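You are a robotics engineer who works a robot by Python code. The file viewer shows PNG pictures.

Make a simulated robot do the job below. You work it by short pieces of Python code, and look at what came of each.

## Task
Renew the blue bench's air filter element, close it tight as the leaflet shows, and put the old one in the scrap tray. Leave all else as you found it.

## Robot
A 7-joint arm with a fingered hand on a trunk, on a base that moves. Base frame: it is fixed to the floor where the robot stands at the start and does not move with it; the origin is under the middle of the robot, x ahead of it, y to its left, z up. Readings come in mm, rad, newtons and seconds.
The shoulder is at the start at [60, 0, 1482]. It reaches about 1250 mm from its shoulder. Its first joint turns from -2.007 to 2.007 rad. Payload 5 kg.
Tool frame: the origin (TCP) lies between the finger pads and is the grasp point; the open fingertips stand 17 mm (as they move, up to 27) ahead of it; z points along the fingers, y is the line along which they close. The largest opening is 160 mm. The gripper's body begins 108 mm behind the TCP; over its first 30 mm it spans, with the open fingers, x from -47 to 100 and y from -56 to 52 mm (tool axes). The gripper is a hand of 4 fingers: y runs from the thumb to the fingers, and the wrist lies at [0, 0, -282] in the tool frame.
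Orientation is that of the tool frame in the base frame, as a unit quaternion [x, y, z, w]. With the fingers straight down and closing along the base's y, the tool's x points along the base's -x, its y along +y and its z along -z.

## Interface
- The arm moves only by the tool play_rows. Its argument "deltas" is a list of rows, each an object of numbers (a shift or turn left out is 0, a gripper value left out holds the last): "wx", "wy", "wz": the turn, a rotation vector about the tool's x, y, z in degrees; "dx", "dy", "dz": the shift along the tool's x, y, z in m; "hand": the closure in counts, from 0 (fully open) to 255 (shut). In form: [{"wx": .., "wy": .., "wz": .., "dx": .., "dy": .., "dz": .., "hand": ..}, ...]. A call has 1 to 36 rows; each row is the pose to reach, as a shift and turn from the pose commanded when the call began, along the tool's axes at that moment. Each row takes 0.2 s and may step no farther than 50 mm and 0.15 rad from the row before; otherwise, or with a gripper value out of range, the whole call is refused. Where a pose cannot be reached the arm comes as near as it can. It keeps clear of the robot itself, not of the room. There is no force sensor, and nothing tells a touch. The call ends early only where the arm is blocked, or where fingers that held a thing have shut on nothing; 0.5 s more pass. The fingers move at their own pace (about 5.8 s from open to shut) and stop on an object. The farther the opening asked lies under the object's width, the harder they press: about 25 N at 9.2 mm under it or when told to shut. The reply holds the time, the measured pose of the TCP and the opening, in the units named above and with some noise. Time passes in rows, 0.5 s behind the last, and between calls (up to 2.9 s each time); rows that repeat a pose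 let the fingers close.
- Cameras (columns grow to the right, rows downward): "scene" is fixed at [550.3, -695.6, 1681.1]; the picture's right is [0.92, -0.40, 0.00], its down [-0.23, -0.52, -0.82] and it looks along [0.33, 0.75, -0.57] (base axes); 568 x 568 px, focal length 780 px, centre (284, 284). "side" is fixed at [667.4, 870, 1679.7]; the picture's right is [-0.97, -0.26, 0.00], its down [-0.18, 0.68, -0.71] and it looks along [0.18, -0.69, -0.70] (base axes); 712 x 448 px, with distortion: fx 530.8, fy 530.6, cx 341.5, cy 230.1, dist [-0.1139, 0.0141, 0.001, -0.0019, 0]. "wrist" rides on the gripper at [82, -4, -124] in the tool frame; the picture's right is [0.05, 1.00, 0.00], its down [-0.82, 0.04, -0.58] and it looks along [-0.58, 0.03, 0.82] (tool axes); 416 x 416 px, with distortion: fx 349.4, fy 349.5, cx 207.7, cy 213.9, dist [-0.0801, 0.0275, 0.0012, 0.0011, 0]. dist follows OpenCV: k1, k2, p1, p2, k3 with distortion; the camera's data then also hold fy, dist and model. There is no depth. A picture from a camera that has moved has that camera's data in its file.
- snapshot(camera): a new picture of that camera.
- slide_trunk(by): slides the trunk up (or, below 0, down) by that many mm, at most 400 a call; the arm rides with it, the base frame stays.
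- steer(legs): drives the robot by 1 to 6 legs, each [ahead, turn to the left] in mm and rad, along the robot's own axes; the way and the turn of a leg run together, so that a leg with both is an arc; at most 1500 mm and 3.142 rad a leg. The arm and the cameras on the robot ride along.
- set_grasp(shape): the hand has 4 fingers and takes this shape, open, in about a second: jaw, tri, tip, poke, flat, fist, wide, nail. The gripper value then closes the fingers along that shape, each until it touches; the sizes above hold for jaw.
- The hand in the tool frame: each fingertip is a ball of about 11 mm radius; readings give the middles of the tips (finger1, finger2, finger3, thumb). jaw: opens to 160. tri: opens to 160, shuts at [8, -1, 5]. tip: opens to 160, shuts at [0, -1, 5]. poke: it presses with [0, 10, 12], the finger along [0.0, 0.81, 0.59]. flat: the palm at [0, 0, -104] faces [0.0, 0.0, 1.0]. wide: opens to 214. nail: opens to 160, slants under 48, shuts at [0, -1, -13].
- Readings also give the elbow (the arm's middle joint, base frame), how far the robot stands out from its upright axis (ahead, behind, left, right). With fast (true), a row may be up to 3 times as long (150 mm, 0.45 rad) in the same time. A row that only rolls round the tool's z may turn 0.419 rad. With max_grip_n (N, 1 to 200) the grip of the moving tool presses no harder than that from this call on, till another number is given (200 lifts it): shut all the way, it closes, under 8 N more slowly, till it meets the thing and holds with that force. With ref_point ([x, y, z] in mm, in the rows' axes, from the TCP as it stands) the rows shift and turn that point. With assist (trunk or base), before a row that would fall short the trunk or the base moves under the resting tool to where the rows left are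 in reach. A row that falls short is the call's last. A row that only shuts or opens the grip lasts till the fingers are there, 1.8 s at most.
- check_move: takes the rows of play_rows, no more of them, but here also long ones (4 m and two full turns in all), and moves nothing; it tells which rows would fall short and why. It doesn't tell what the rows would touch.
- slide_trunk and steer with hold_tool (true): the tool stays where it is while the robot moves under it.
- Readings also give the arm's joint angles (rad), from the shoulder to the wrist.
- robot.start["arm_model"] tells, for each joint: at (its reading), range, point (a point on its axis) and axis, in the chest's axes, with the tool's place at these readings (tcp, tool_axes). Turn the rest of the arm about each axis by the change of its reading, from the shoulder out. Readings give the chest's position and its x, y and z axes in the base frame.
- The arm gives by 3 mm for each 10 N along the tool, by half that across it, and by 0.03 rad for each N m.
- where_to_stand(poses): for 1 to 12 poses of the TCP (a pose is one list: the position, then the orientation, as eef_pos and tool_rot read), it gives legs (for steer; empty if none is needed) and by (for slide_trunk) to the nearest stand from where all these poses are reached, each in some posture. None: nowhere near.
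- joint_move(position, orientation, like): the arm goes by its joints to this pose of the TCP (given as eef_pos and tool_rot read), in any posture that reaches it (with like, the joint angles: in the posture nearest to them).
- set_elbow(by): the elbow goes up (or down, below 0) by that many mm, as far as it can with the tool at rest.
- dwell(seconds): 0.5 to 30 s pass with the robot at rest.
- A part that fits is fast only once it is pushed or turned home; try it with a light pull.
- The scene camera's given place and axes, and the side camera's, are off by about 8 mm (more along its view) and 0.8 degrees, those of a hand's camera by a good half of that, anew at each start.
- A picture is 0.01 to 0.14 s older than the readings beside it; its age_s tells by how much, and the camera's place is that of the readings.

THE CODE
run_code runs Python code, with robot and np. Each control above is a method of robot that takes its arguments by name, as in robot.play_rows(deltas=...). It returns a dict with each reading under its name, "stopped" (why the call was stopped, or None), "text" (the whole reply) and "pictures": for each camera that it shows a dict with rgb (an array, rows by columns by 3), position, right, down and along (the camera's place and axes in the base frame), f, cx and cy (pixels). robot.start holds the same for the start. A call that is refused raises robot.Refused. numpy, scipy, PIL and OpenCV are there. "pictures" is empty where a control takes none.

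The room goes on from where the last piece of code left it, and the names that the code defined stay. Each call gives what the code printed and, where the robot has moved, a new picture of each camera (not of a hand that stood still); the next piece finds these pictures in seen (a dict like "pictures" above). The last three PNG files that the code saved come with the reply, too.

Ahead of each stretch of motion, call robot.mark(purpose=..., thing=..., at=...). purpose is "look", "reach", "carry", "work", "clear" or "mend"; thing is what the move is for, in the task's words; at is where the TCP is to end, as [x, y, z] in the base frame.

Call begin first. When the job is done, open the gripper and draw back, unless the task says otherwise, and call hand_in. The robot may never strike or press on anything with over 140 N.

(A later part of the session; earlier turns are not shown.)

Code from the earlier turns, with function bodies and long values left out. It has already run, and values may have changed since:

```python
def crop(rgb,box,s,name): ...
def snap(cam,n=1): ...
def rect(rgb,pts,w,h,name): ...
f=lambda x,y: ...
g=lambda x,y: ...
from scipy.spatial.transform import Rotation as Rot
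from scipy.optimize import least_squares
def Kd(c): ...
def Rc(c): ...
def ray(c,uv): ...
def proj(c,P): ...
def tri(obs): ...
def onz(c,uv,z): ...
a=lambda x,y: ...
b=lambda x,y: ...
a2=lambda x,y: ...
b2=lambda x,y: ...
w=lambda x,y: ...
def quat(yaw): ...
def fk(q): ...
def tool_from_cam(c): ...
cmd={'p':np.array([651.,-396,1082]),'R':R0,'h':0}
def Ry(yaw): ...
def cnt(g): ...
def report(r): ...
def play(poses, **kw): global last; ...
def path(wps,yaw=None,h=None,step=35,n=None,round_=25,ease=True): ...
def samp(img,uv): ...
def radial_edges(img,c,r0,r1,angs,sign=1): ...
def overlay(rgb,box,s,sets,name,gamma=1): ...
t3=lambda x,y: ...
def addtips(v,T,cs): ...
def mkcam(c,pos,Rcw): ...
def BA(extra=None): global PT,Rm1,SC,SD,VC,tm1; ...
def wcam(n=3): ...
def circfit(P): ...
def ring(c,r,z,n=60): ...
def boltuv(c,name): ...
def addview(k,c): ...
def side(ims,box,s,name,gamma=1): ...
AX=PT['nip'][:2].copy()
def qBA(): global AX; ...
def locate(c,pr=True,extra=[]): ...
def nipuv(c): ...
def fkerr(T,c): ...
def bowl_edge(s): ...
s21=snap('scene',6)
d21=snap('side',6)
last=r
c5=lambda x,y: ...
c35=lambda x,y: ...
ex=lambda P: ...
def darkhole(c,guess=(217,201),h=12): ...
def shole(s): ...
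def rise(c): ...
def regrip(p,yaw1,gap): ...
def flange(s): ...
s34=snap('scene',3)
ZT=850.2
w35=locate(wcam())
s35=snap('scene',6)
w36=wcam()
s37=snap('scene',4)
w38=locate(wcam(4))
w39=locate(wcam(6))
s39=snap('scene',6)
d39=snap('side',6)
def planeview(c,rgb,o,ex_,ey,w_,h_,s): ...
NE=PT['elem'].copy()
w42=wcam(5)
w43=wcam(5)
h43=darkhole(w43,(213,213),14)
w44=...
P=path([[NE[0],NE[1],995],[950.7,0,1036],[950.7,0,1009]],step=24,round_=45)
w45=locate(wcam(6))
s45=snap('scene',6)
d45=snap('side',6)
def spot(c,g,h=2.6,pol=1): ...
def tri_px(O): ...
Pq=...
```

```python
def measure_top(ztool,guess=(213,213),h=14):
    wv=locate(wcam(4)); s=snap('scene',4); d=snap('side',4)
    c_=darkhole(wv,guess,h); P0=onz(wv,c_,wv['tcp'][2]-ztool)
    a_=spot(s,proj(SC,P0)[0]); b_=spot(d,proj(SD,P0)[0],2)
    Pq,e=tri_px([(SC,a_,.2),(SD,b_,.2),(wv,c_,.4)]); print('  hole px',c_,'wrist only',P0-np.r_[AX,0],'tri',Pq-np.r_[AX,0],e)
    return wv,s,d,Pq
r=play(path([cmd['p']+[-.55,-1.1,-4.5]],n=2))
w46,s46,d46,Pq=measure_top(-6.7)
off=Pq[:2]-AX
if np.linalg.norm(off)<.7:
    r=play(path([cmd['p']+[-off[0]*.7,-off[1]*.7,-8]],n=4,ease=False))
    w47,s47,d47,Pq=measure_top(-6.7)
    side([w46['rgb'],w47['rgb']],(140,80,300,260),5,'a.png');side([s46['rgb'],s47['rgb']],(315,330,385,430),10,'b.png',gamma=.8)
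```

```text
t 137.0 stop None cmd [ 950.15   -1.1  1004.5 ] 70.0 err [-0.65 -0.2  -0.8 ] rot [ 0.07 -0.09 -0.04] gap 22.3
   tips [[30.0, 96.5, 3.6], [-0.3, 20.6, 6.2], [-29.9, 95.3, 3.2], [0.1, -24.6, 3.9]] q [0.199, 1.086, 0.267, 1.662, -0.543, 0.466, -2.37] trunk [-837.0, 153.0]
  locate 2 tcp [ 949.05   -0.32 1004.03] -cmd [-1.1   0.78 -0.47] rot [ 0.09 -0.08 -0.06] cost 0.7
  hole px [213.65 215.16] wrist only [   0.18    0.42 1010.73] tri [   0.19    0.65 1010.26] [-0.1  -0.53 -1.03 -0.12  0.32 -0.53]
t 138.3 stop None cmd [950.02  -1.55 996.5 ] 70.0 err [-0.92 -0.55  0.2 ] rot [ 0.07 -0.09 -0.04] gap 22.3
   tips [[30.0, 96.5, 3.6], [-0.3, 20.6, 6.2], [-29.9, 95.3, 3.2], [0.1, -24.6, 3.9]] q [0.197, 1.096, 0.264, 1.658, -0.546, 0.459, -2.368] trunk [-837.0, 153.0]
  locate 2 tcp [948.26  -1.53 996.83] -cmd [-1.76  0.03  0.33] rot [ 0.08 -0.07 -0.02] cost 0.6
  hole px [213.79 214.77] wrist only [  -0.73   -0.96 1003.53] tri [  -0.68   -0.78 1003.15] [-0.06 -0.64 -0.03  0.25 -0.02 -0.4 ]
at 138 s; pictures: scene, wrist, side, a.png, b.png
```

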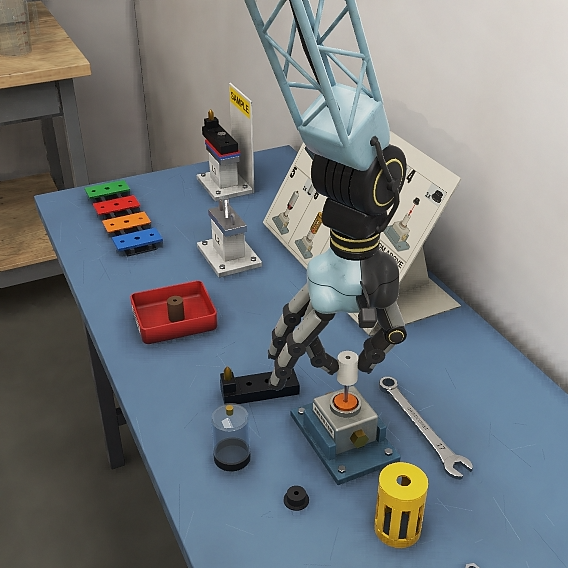

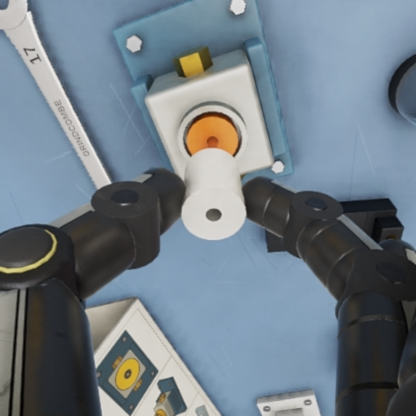

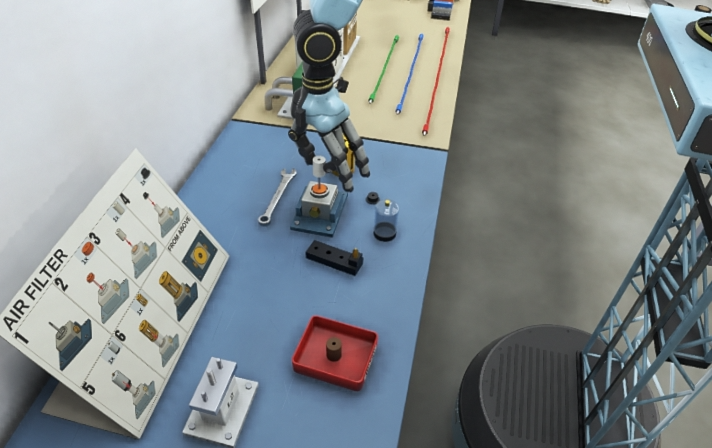

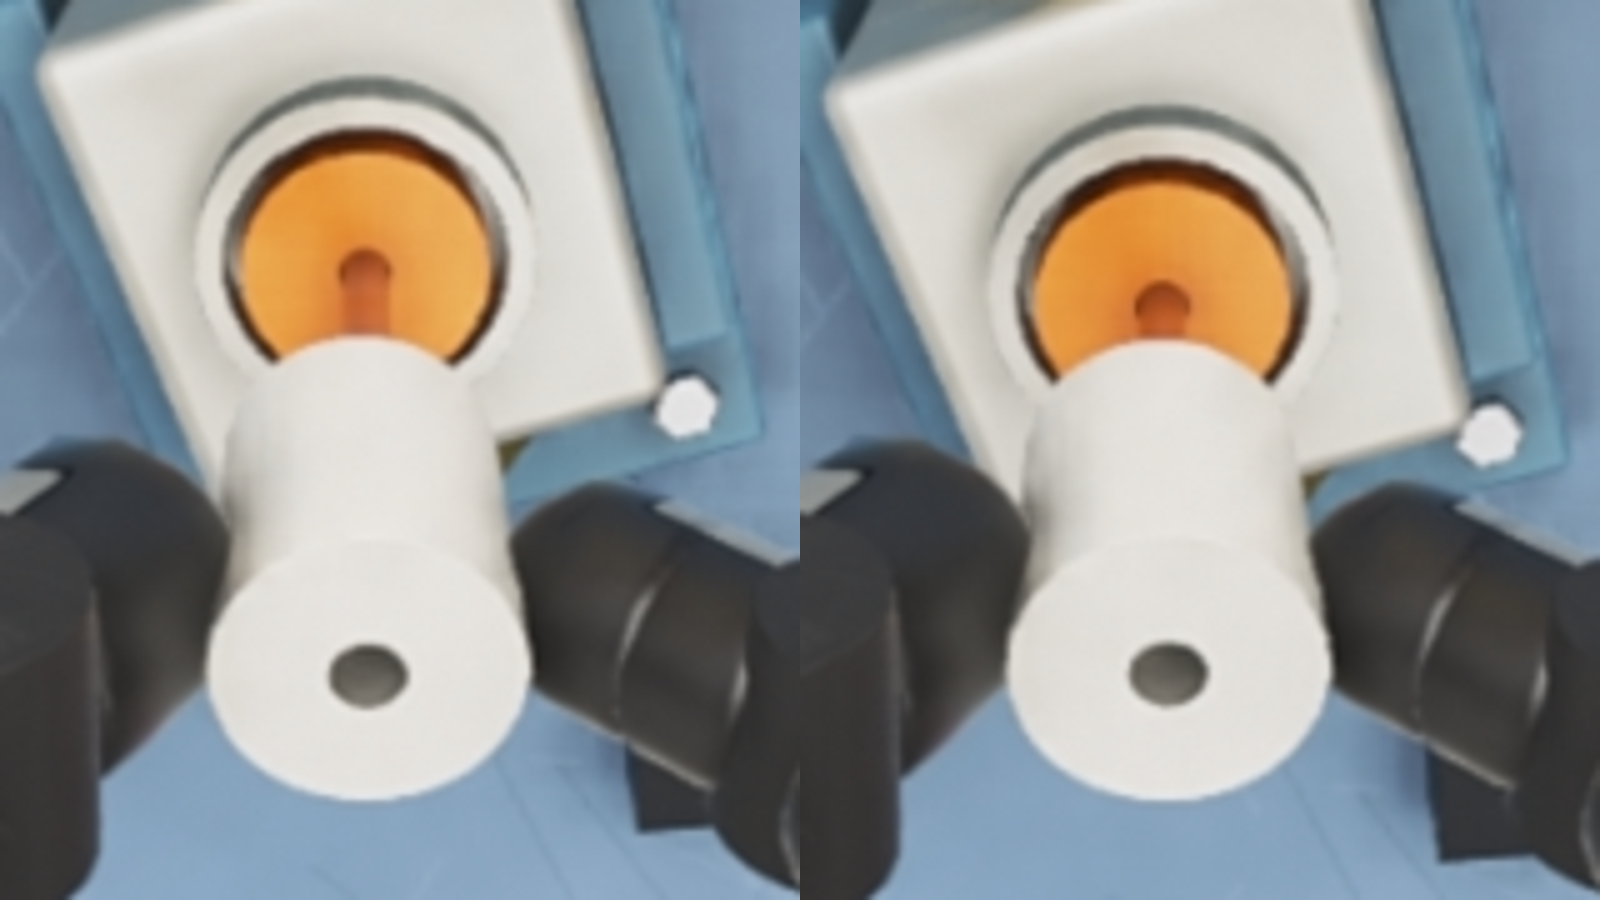

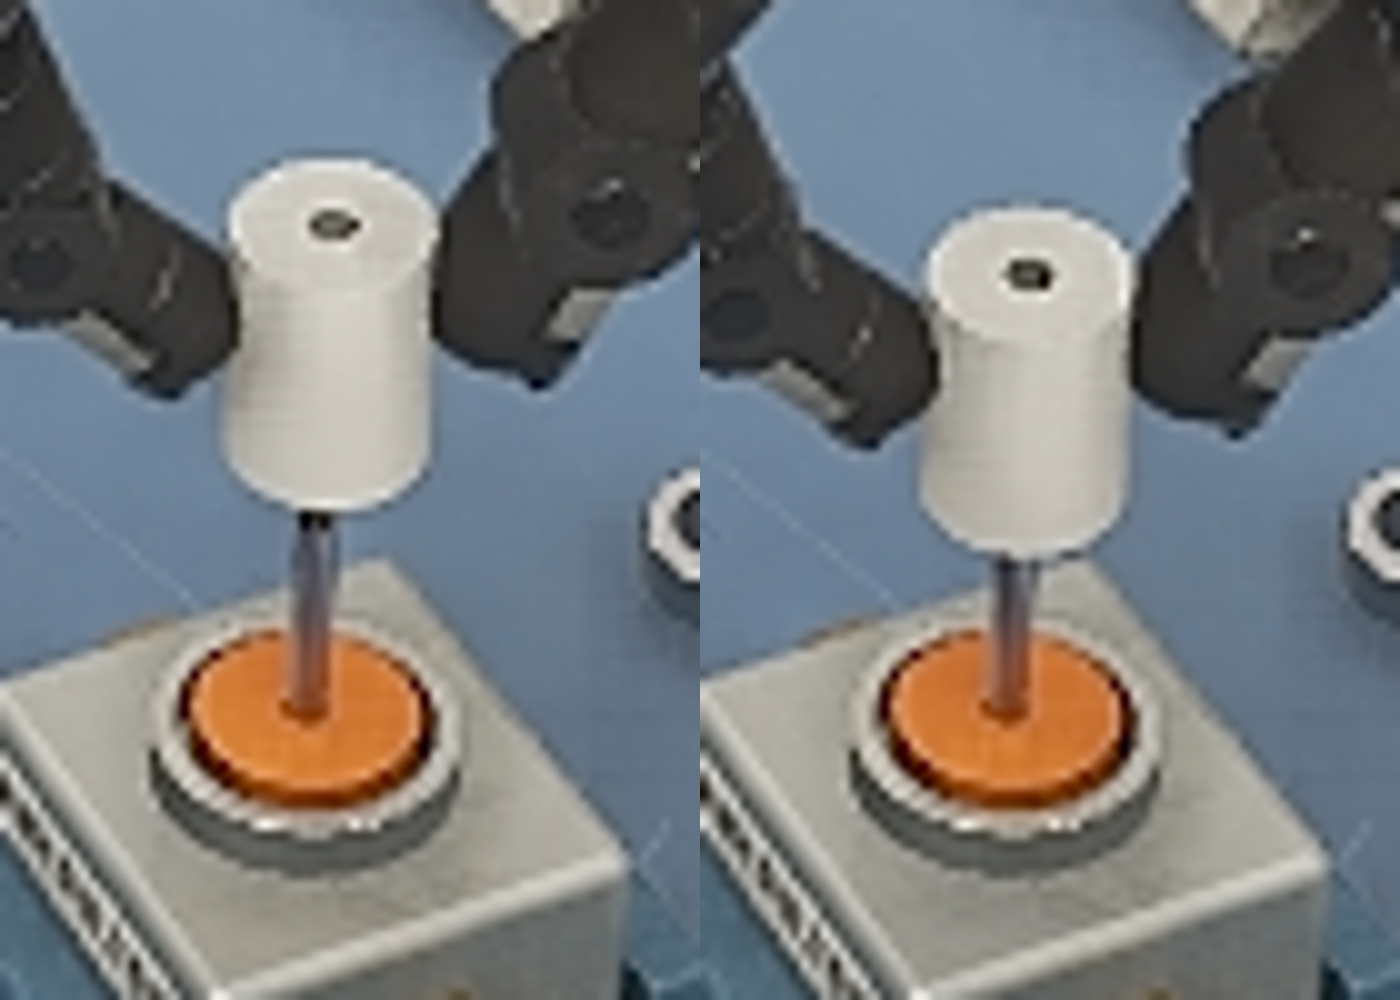

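```python
tgt=np.array([950.6,-0.9,953.6])
r=play(path([tgt+[0,0,4]],n=7)+[(tgt+[0,0,2],70,None),(tgt,70,None)])
w48=locate(wcam(4)); s48=snap('scene',4)
side([w38['rgb'],w48['rgb']],(140,80,300,260),5,'a.png');side([s37['rgb'],s48['rgb']],(315,330,385,430),10,'b.png',gamma=.8)
# baffle on the bench
for s,d in((s45,d45),(s47,d47),(s39,d39)):
    a_=spot(s,(200+481/5,330+815/5)); P0=onz(SC,a_,865.4); b_=spot(d,proj(SD,P0)[0],2); print(P0,tri_px([(SC,a_,.2),(SD,b_,.3)]))
for wv in (w42,w43,w44):
    u=darkhole(wv,proj(wv,P0)[0],8); print(onz(wv,u,865.4),tri_px([(SC,a_,.2),(SD,b_,.3),(wv,u,1)])[0])
print(onz(w36,darkhole(w36),865.4))
```

```text
t 140.3 stop None cmd [950.6  -0.9 953.6] 70 err [0.1 0.2 1. ] rot [ 0.07 -0.09 -0.04] gap 22.5
   tips [[30.0, 96.5, 3.6], [-0.3, 20.6, 6.2], [-29.9, 95.3, 3.2], [0.1, -24.6, 3.9]] q [0.182, 1.171, 0.246, 1.611, -0.564, 0.428, -2.354] trunk [-837.0, 153.0]
  locate 1 tcp [949.62  -0.33 954.33] -cmd [-0.98  0.57  0.73] rot [ 0.07 -0.08 -0.08] cost 0.7
[841.22 -76.32 865.4 ] (array([841.23, -76.26, 865.32]), array([-0.05,  0.02, -0.14, -0.07]))
[841.22 -76.31 865.4 ] (array([841.22, -76.27, 865.34]), array([-0.07,  0.03, -0.2 , -0.09]))
[841.2  -76.31 865.4 ] (array([841.2 , -76.26, 865.33]), array([-0.06,  0.03, -0.17, -0.08]))
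[841.36 -75.75 865.4 ] [841.2  -76.25 865.39]
[841.07 -77.48 865.4 ] [841.25 -76.23 865.13]
[840.88 -78.19 865.4 ] [841.27 -76.21 865.01]
[842.25 -74.84 865.4 ]
at 140 s; pictures: scene, wrist, side, a.png, b.png
```

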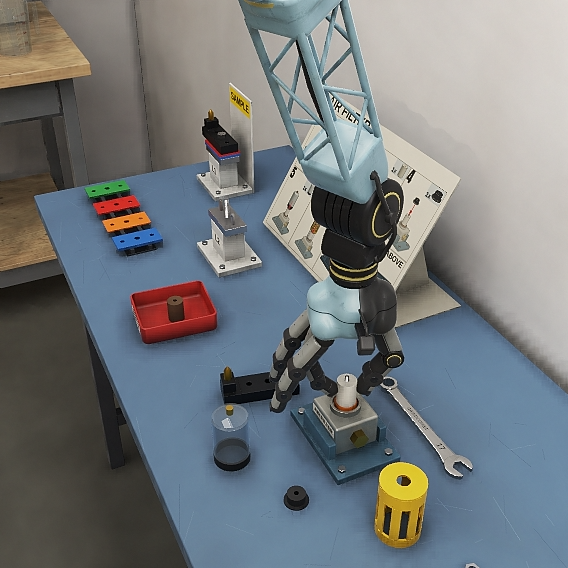

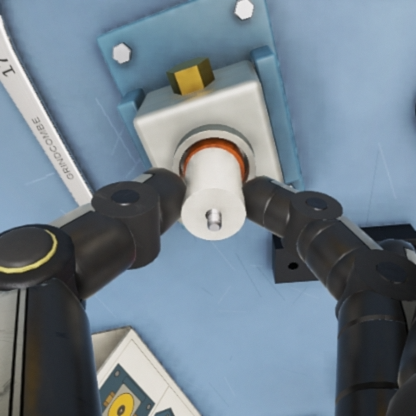

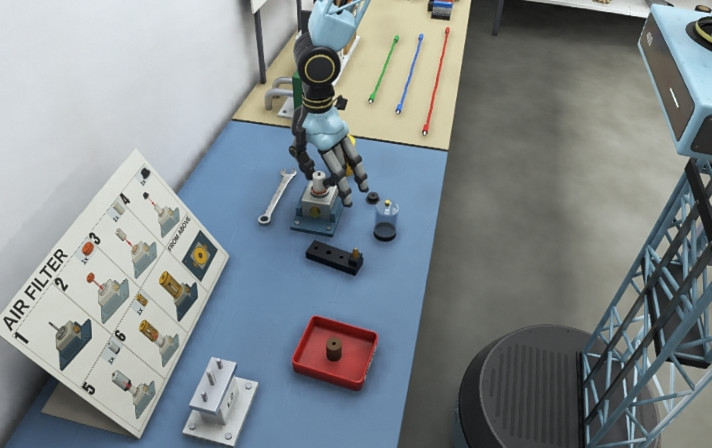

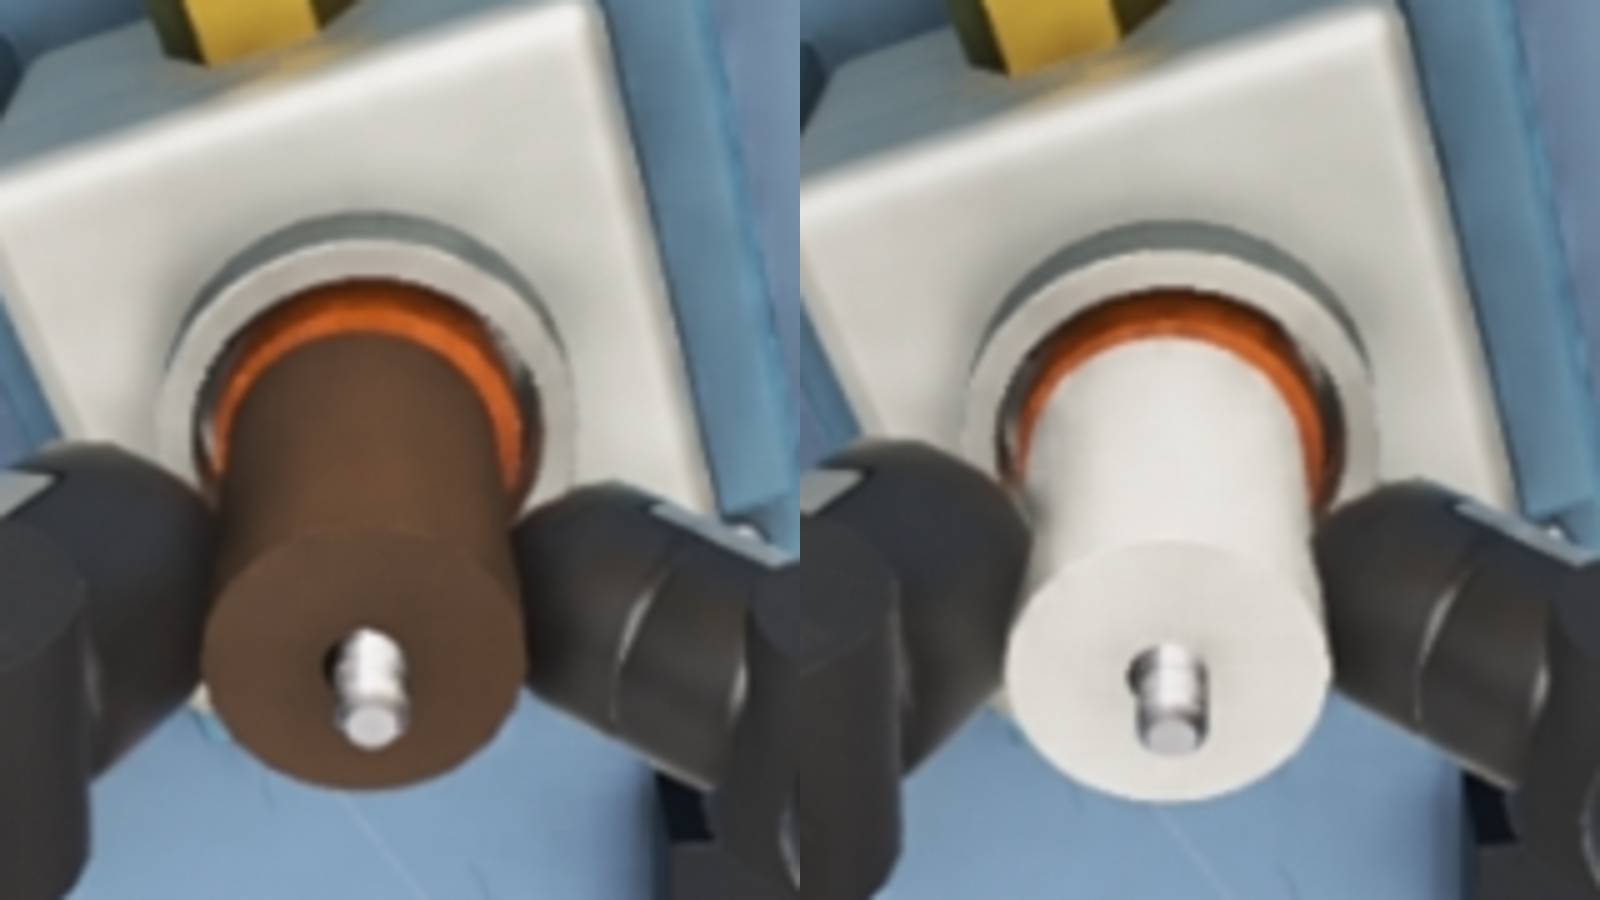

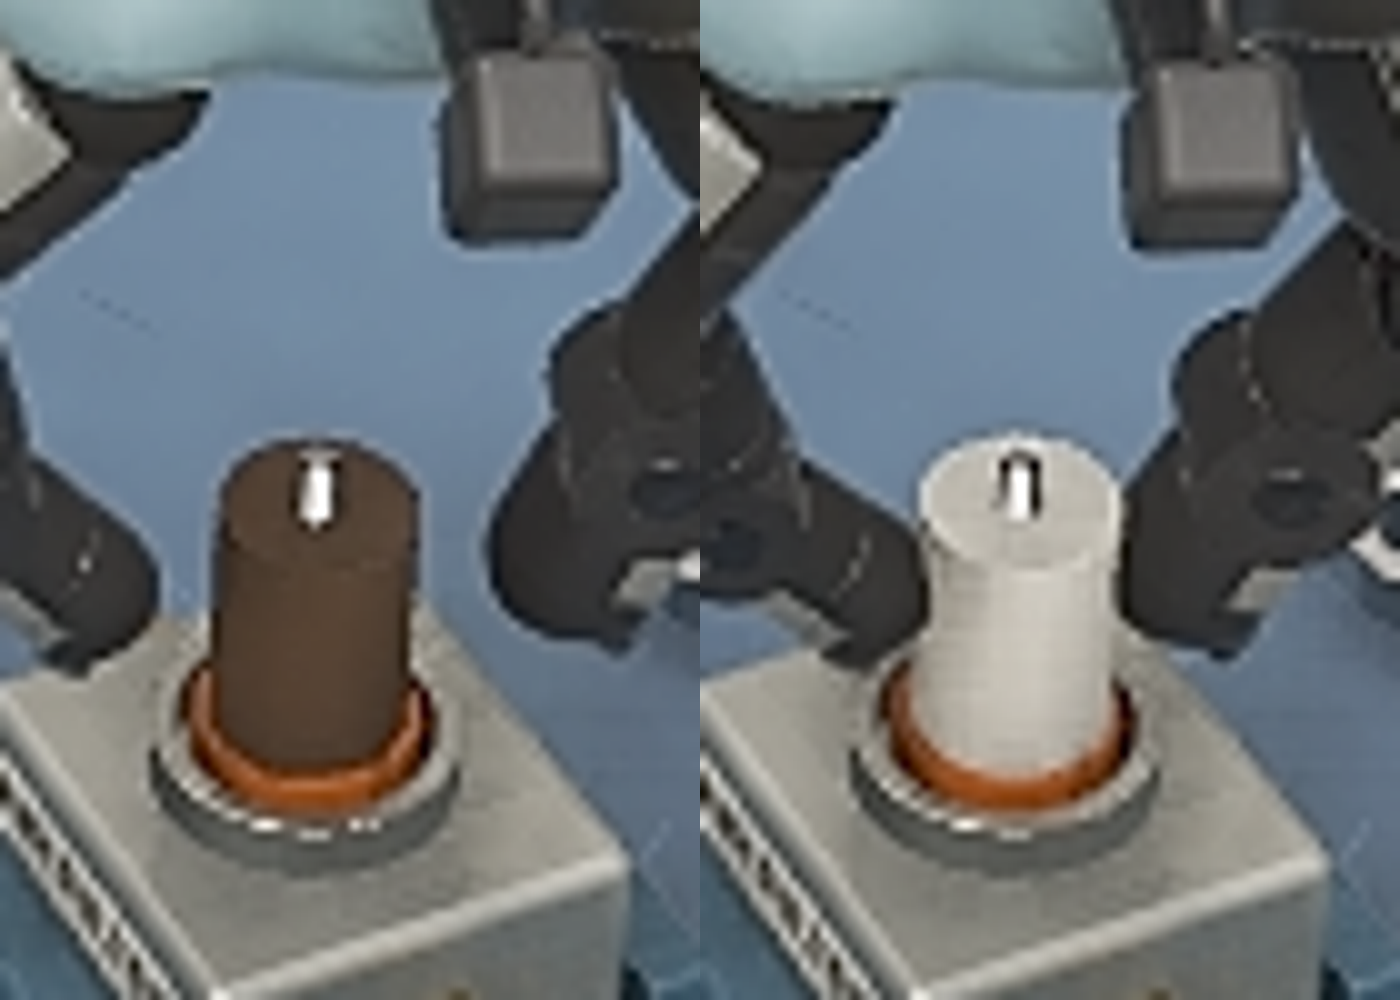

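```python
robot.mark(purpose='clear',thing='new filter element',at=list(cmd['p']))
r=play([(cmd['p'],70,cnt(44))])
BF=np.array([841.2,-76.3,865.3])
G=np.array([840.8,-76.0,870.3])
robot.mark(purpose='reach',thing='black baffle',at=list(G))
P=path([[950.6,-0.9,1010],[G[0],G[1],985],G+[0,0,22]],step=22,round_=25)
n=len(P)
P=[(p,70+15*np.clip((i-2)/(n-5),0,1),None) for i,(p,_,_) in enumerate(P)]
print(np.array([p for p,_,_ in P]))
r=play(P)
w49=wcam(4); s49=snap('scene',3)
u=darkhole(w49,proj(w49,BF)[0],9); P1=onz(w49,u,865.3); it=Rot.from_quat(last['tool_rot']).inv().apply(P1-np.array(last['eef_pos'])); print(u,P1,it)
side([s37['rgb'],s49['rgb']],(315,330,385,430),10,'b.png',gamma=.8)
overlay(w49['rgb'],(140,80,300,260),6,[proj(w49,ring(P1,12.5,865.3)),proj(w49,ring(P1,16.5,ZT))],'a.png',gamma=.7)
```

```text
t 141.8 stop None cmd [950.6  -0.9 953.6] 70 err [-1.4  0.8 -0.6] rot [ 0.07 -0.09 -0.04] gap 43.7
   tips [[30.5, 123.1, -13.3], [0.1, 31.1, 5.4], [-29.7, 123.3, -13.2], [0.4, -34.9, 4.0]] q [0.182, 1.171, 0.244, 1.611, -0.565, 0.426, -2.354] trunk [-837.0, 153.0]
[[ 950.6    -0.9   968.12]
 [ 950.6    -0.9   984.  ]
 [ 946.6    -3.63 1001.14]
 [ 930.34  -14.76 1005.39]
 [ 910.99  -27.99 1000.98]
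 [ 890.07  -42.3   996.22]
 [ 868.6   -56.99  991.33]
 [ 848.65  -70.63  983.21]
 [ 840.91  -75.92  962.1 ]
 [ 840.8   -76.    940.96]
 [ 840.8   -76.    922.7 ]
 [ 840.8   -76.    906.82]
 [ 840.8   -76.    892.3 ]]
t 144.9 stop None cmd [840.8 -76.  892.3] 85.0 err [-1.3  0.7 -1.9] rot [0.33 0.15 0.06] gap 43.7
   tips [[30.2, 124.1, -15.4], [0.1, 31.1, 5.4], [-30.6, 124.3, -14.6], [0.4, -34.9, 4.0]] q [0.246, 1.201, 0.133, 1.822, -0.768, 0.173, -2.494] trunk [-837.0, 153.0]
[211.88 175.91] [841.38 -75.75 865.3 ] [ 0.42 -1.99 25.09]
at 145 s; pictures: scene, wrist, side, b.png, a.png
```

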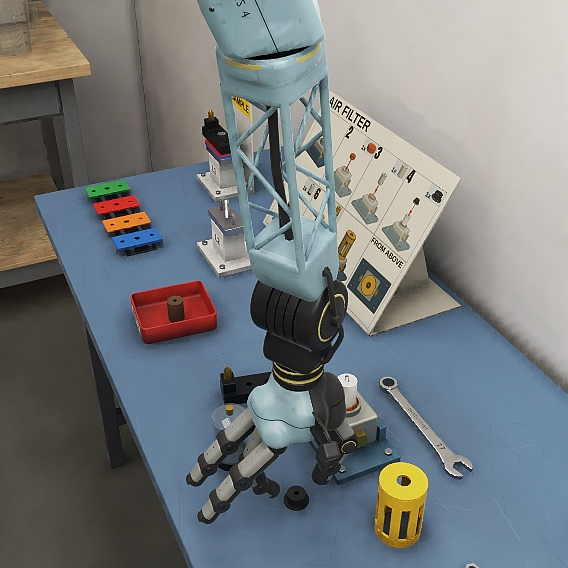

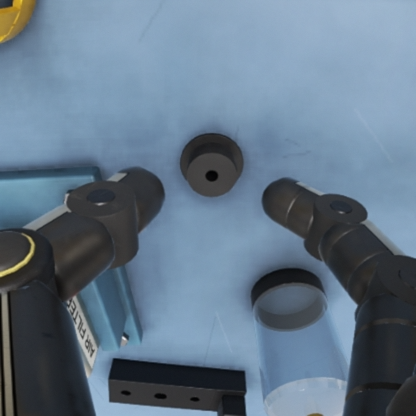

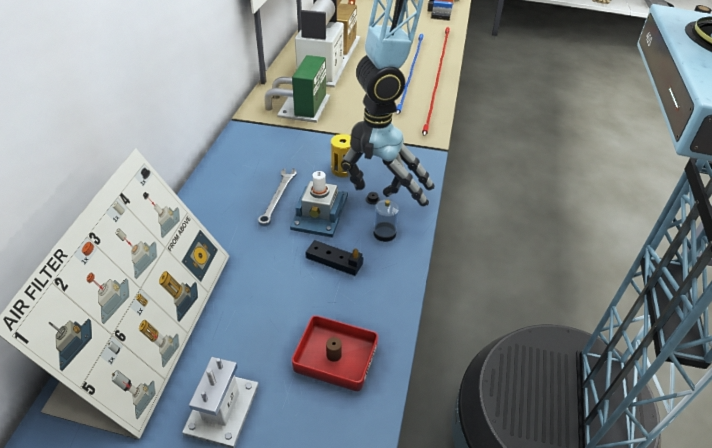

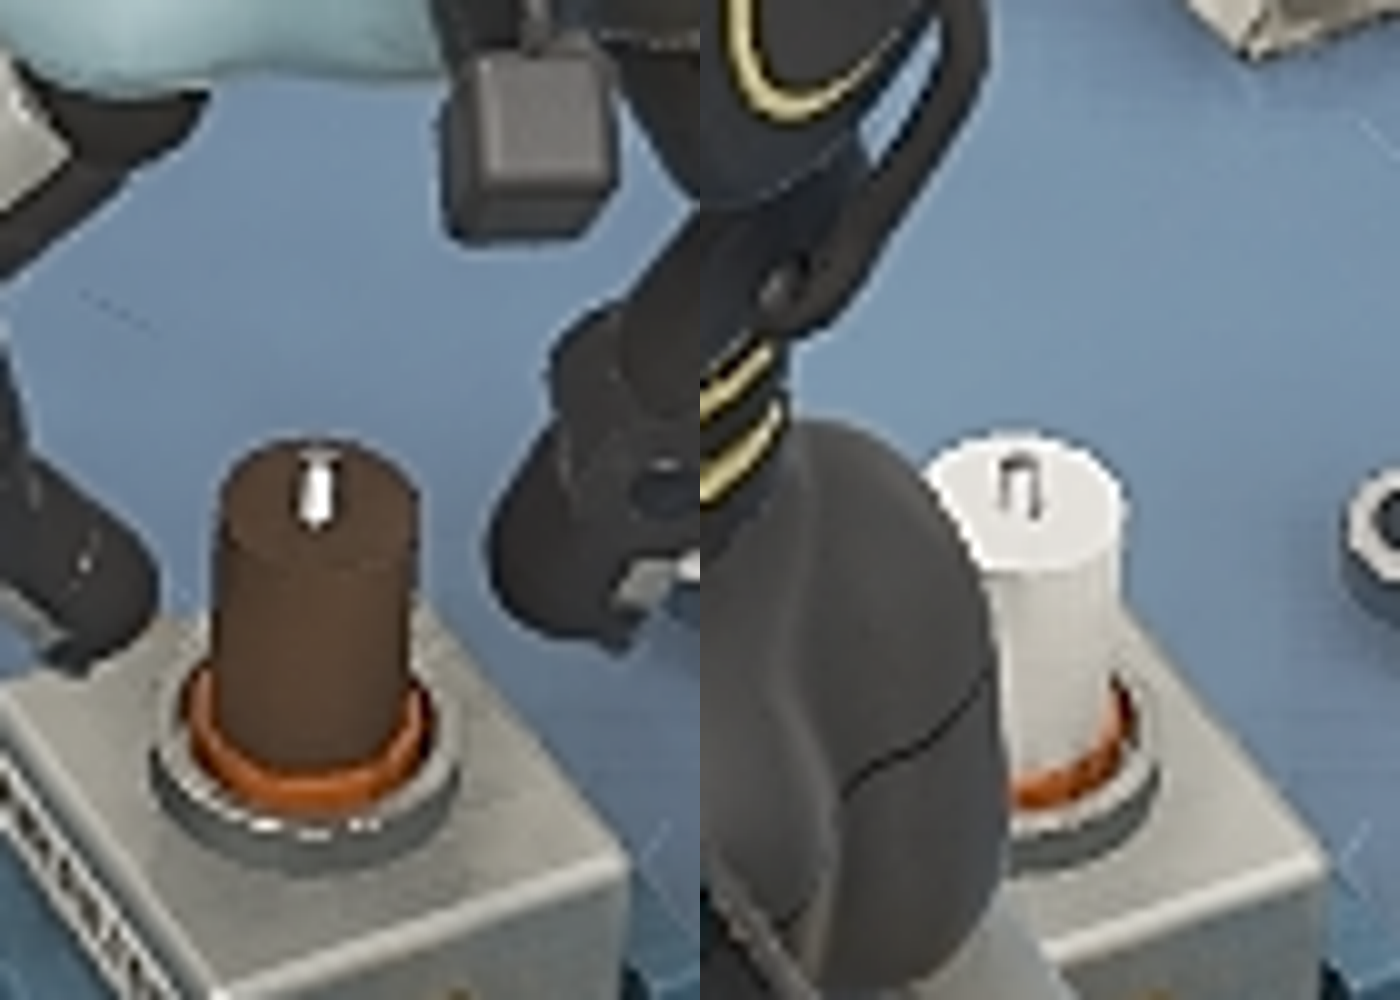

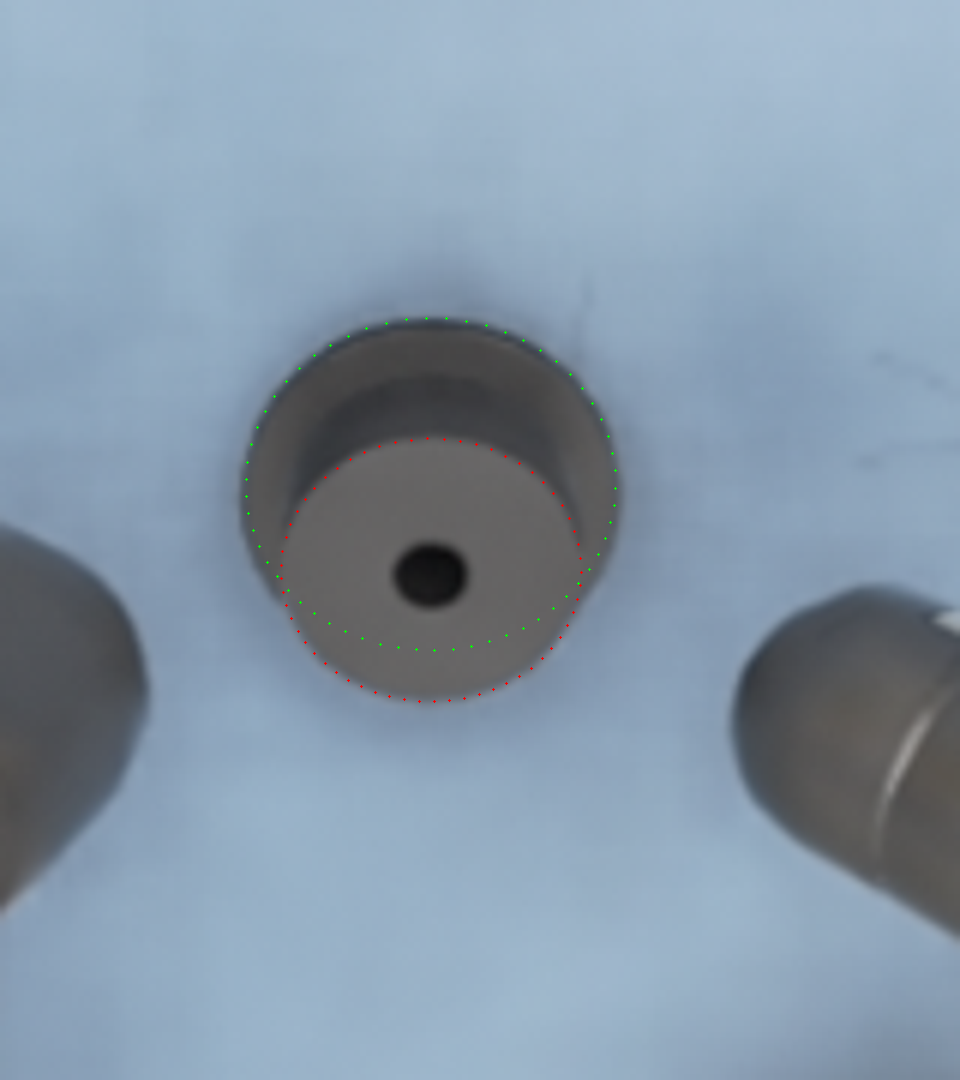

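```python
G=G+[0.6,-0.4,0]
r=play(path([G],h=cnt(38),n=3)+[(G,85,None),(G,85,255)],max_grip_n=16)
w50=wcam(4); s50=snap('scene',3); print(darkhole(w50))
side([w35['rgb'],w50['rgb']],(140,80,300,260),5,'a.png',gamma=.7); side([s35['rgb'],s50['rgb']],(250,460,340,530),8,'b.png',gamma=.7)
```

```text
t 147.3 stop None cmd [841.4 -76.4 870.3] 85 err [-0.9  1.2 -0.4] rot [0.33 0.15 0.06] gap 22.6
   tips [[29.6, 114.0, -6.7], [-0.1, 17.9, 5.3], [-30.0, 112.0, -4.7], [-0.1, -24.2, 3.0]] q [0.237, 1.244, 0.12, 1.789, -0.775, 0.159, -2.485] trunk [-837.0, 153.0]
[210.74 198.53]
at 147 s; pictures: scene, wrist, side, a.png, b.png
```

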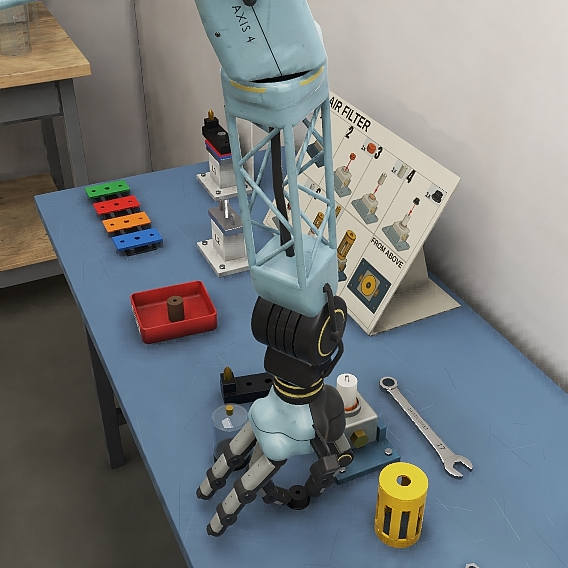

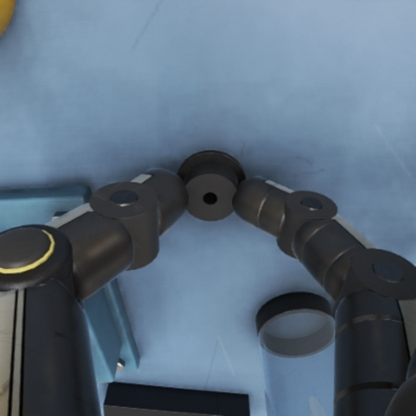

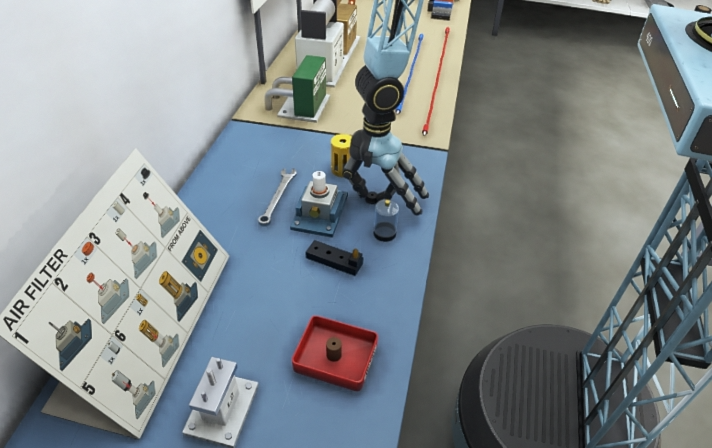

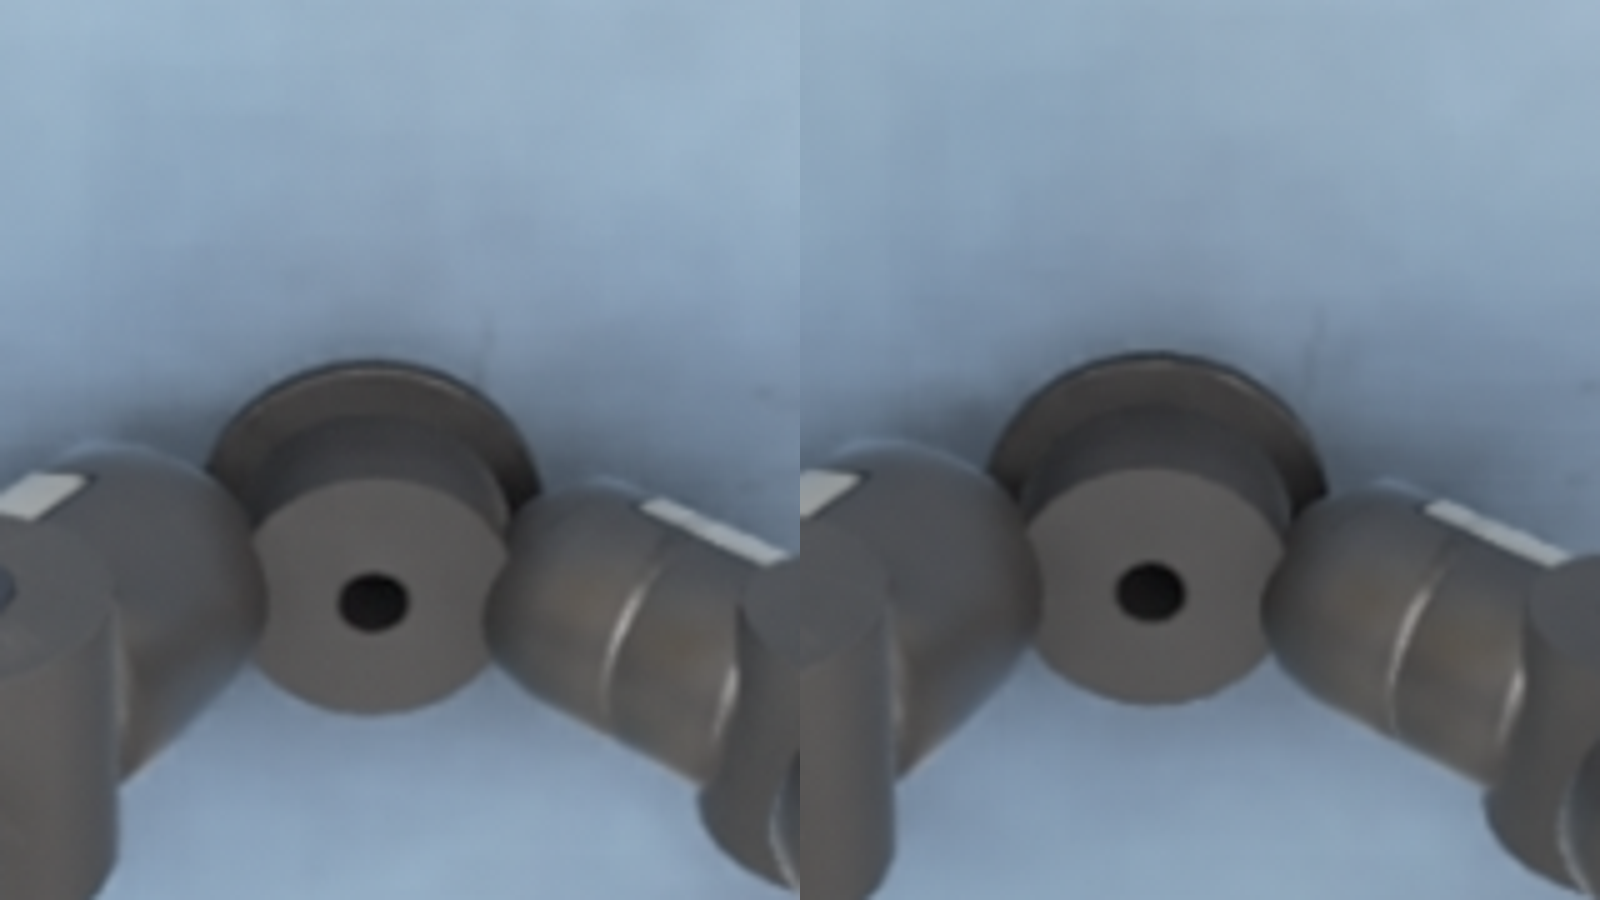

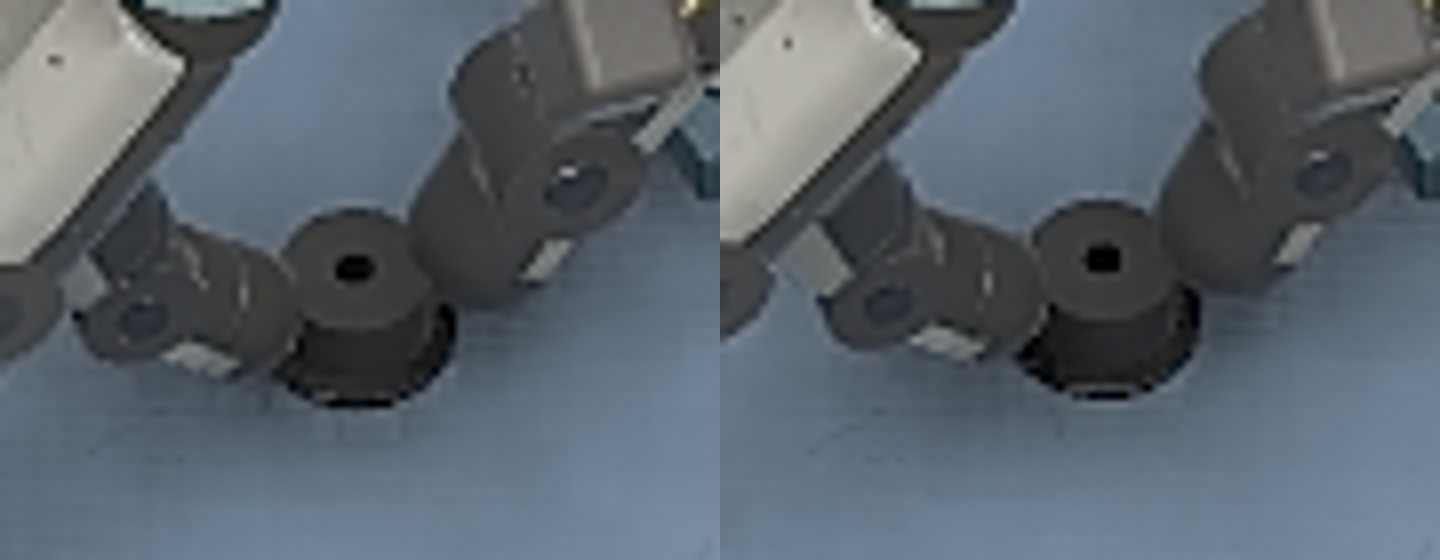

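```python
robot.mark(purpose='carry',thing='black baffle (onto the rod)',at=[949,0.4,984])
P=[(G+[0,0,4],85,None)]+path([[G[0],G[1],990],[948.9,0.4,1018],[948.9,0.4,996]],yaw=80,step=22,round_=40)
r=play(P)
w51,s51,d51,Pq=measure_top(4.6,(212,199),12)
side([w50['rgb'],w51['rgb']],(140,80,300,260),5,'a.png',gamma=.7);side([s34['rgb'],s51['rgb']],(315,330,385,430),10,'b.png',gamma=.7); crop(d51['rgb'],(285,135,355,225),10,'c.png')
```

```text
t 150.4 stop None cmd [948.9   0.4 996. ] 80.0 err [-1.4  0.   0.2] rot [0.01 0.16 0.02] gap 22.4
   tips [[29.5, 98.5, 2.7], [-0.1, 17.9, 5.3], [-29.7, 108.0, -1.1], [-0.1, -24.2, 3.0]] q [0.225, 1.107, 0.305, 1.655, -0.621, 0.482, -2.487] trunk [-837.0, 153.0]
  locate 1 tcp [946.9    0.45 996.09] -cmd [-2.    0.05  0.09] rot [ 0.02  0.18 -0.  ] cost 0.2
  hole px [210.38 198.38] wrist only [ -0.8    0.02 991.49] tri [ -0.6    0.51 990.31] [-1.51 -1.4   0.04  0.14 -0.8  -1.17]
at 150 s; pictures: scene, wrist, side, a.png, b.png, c.png
```

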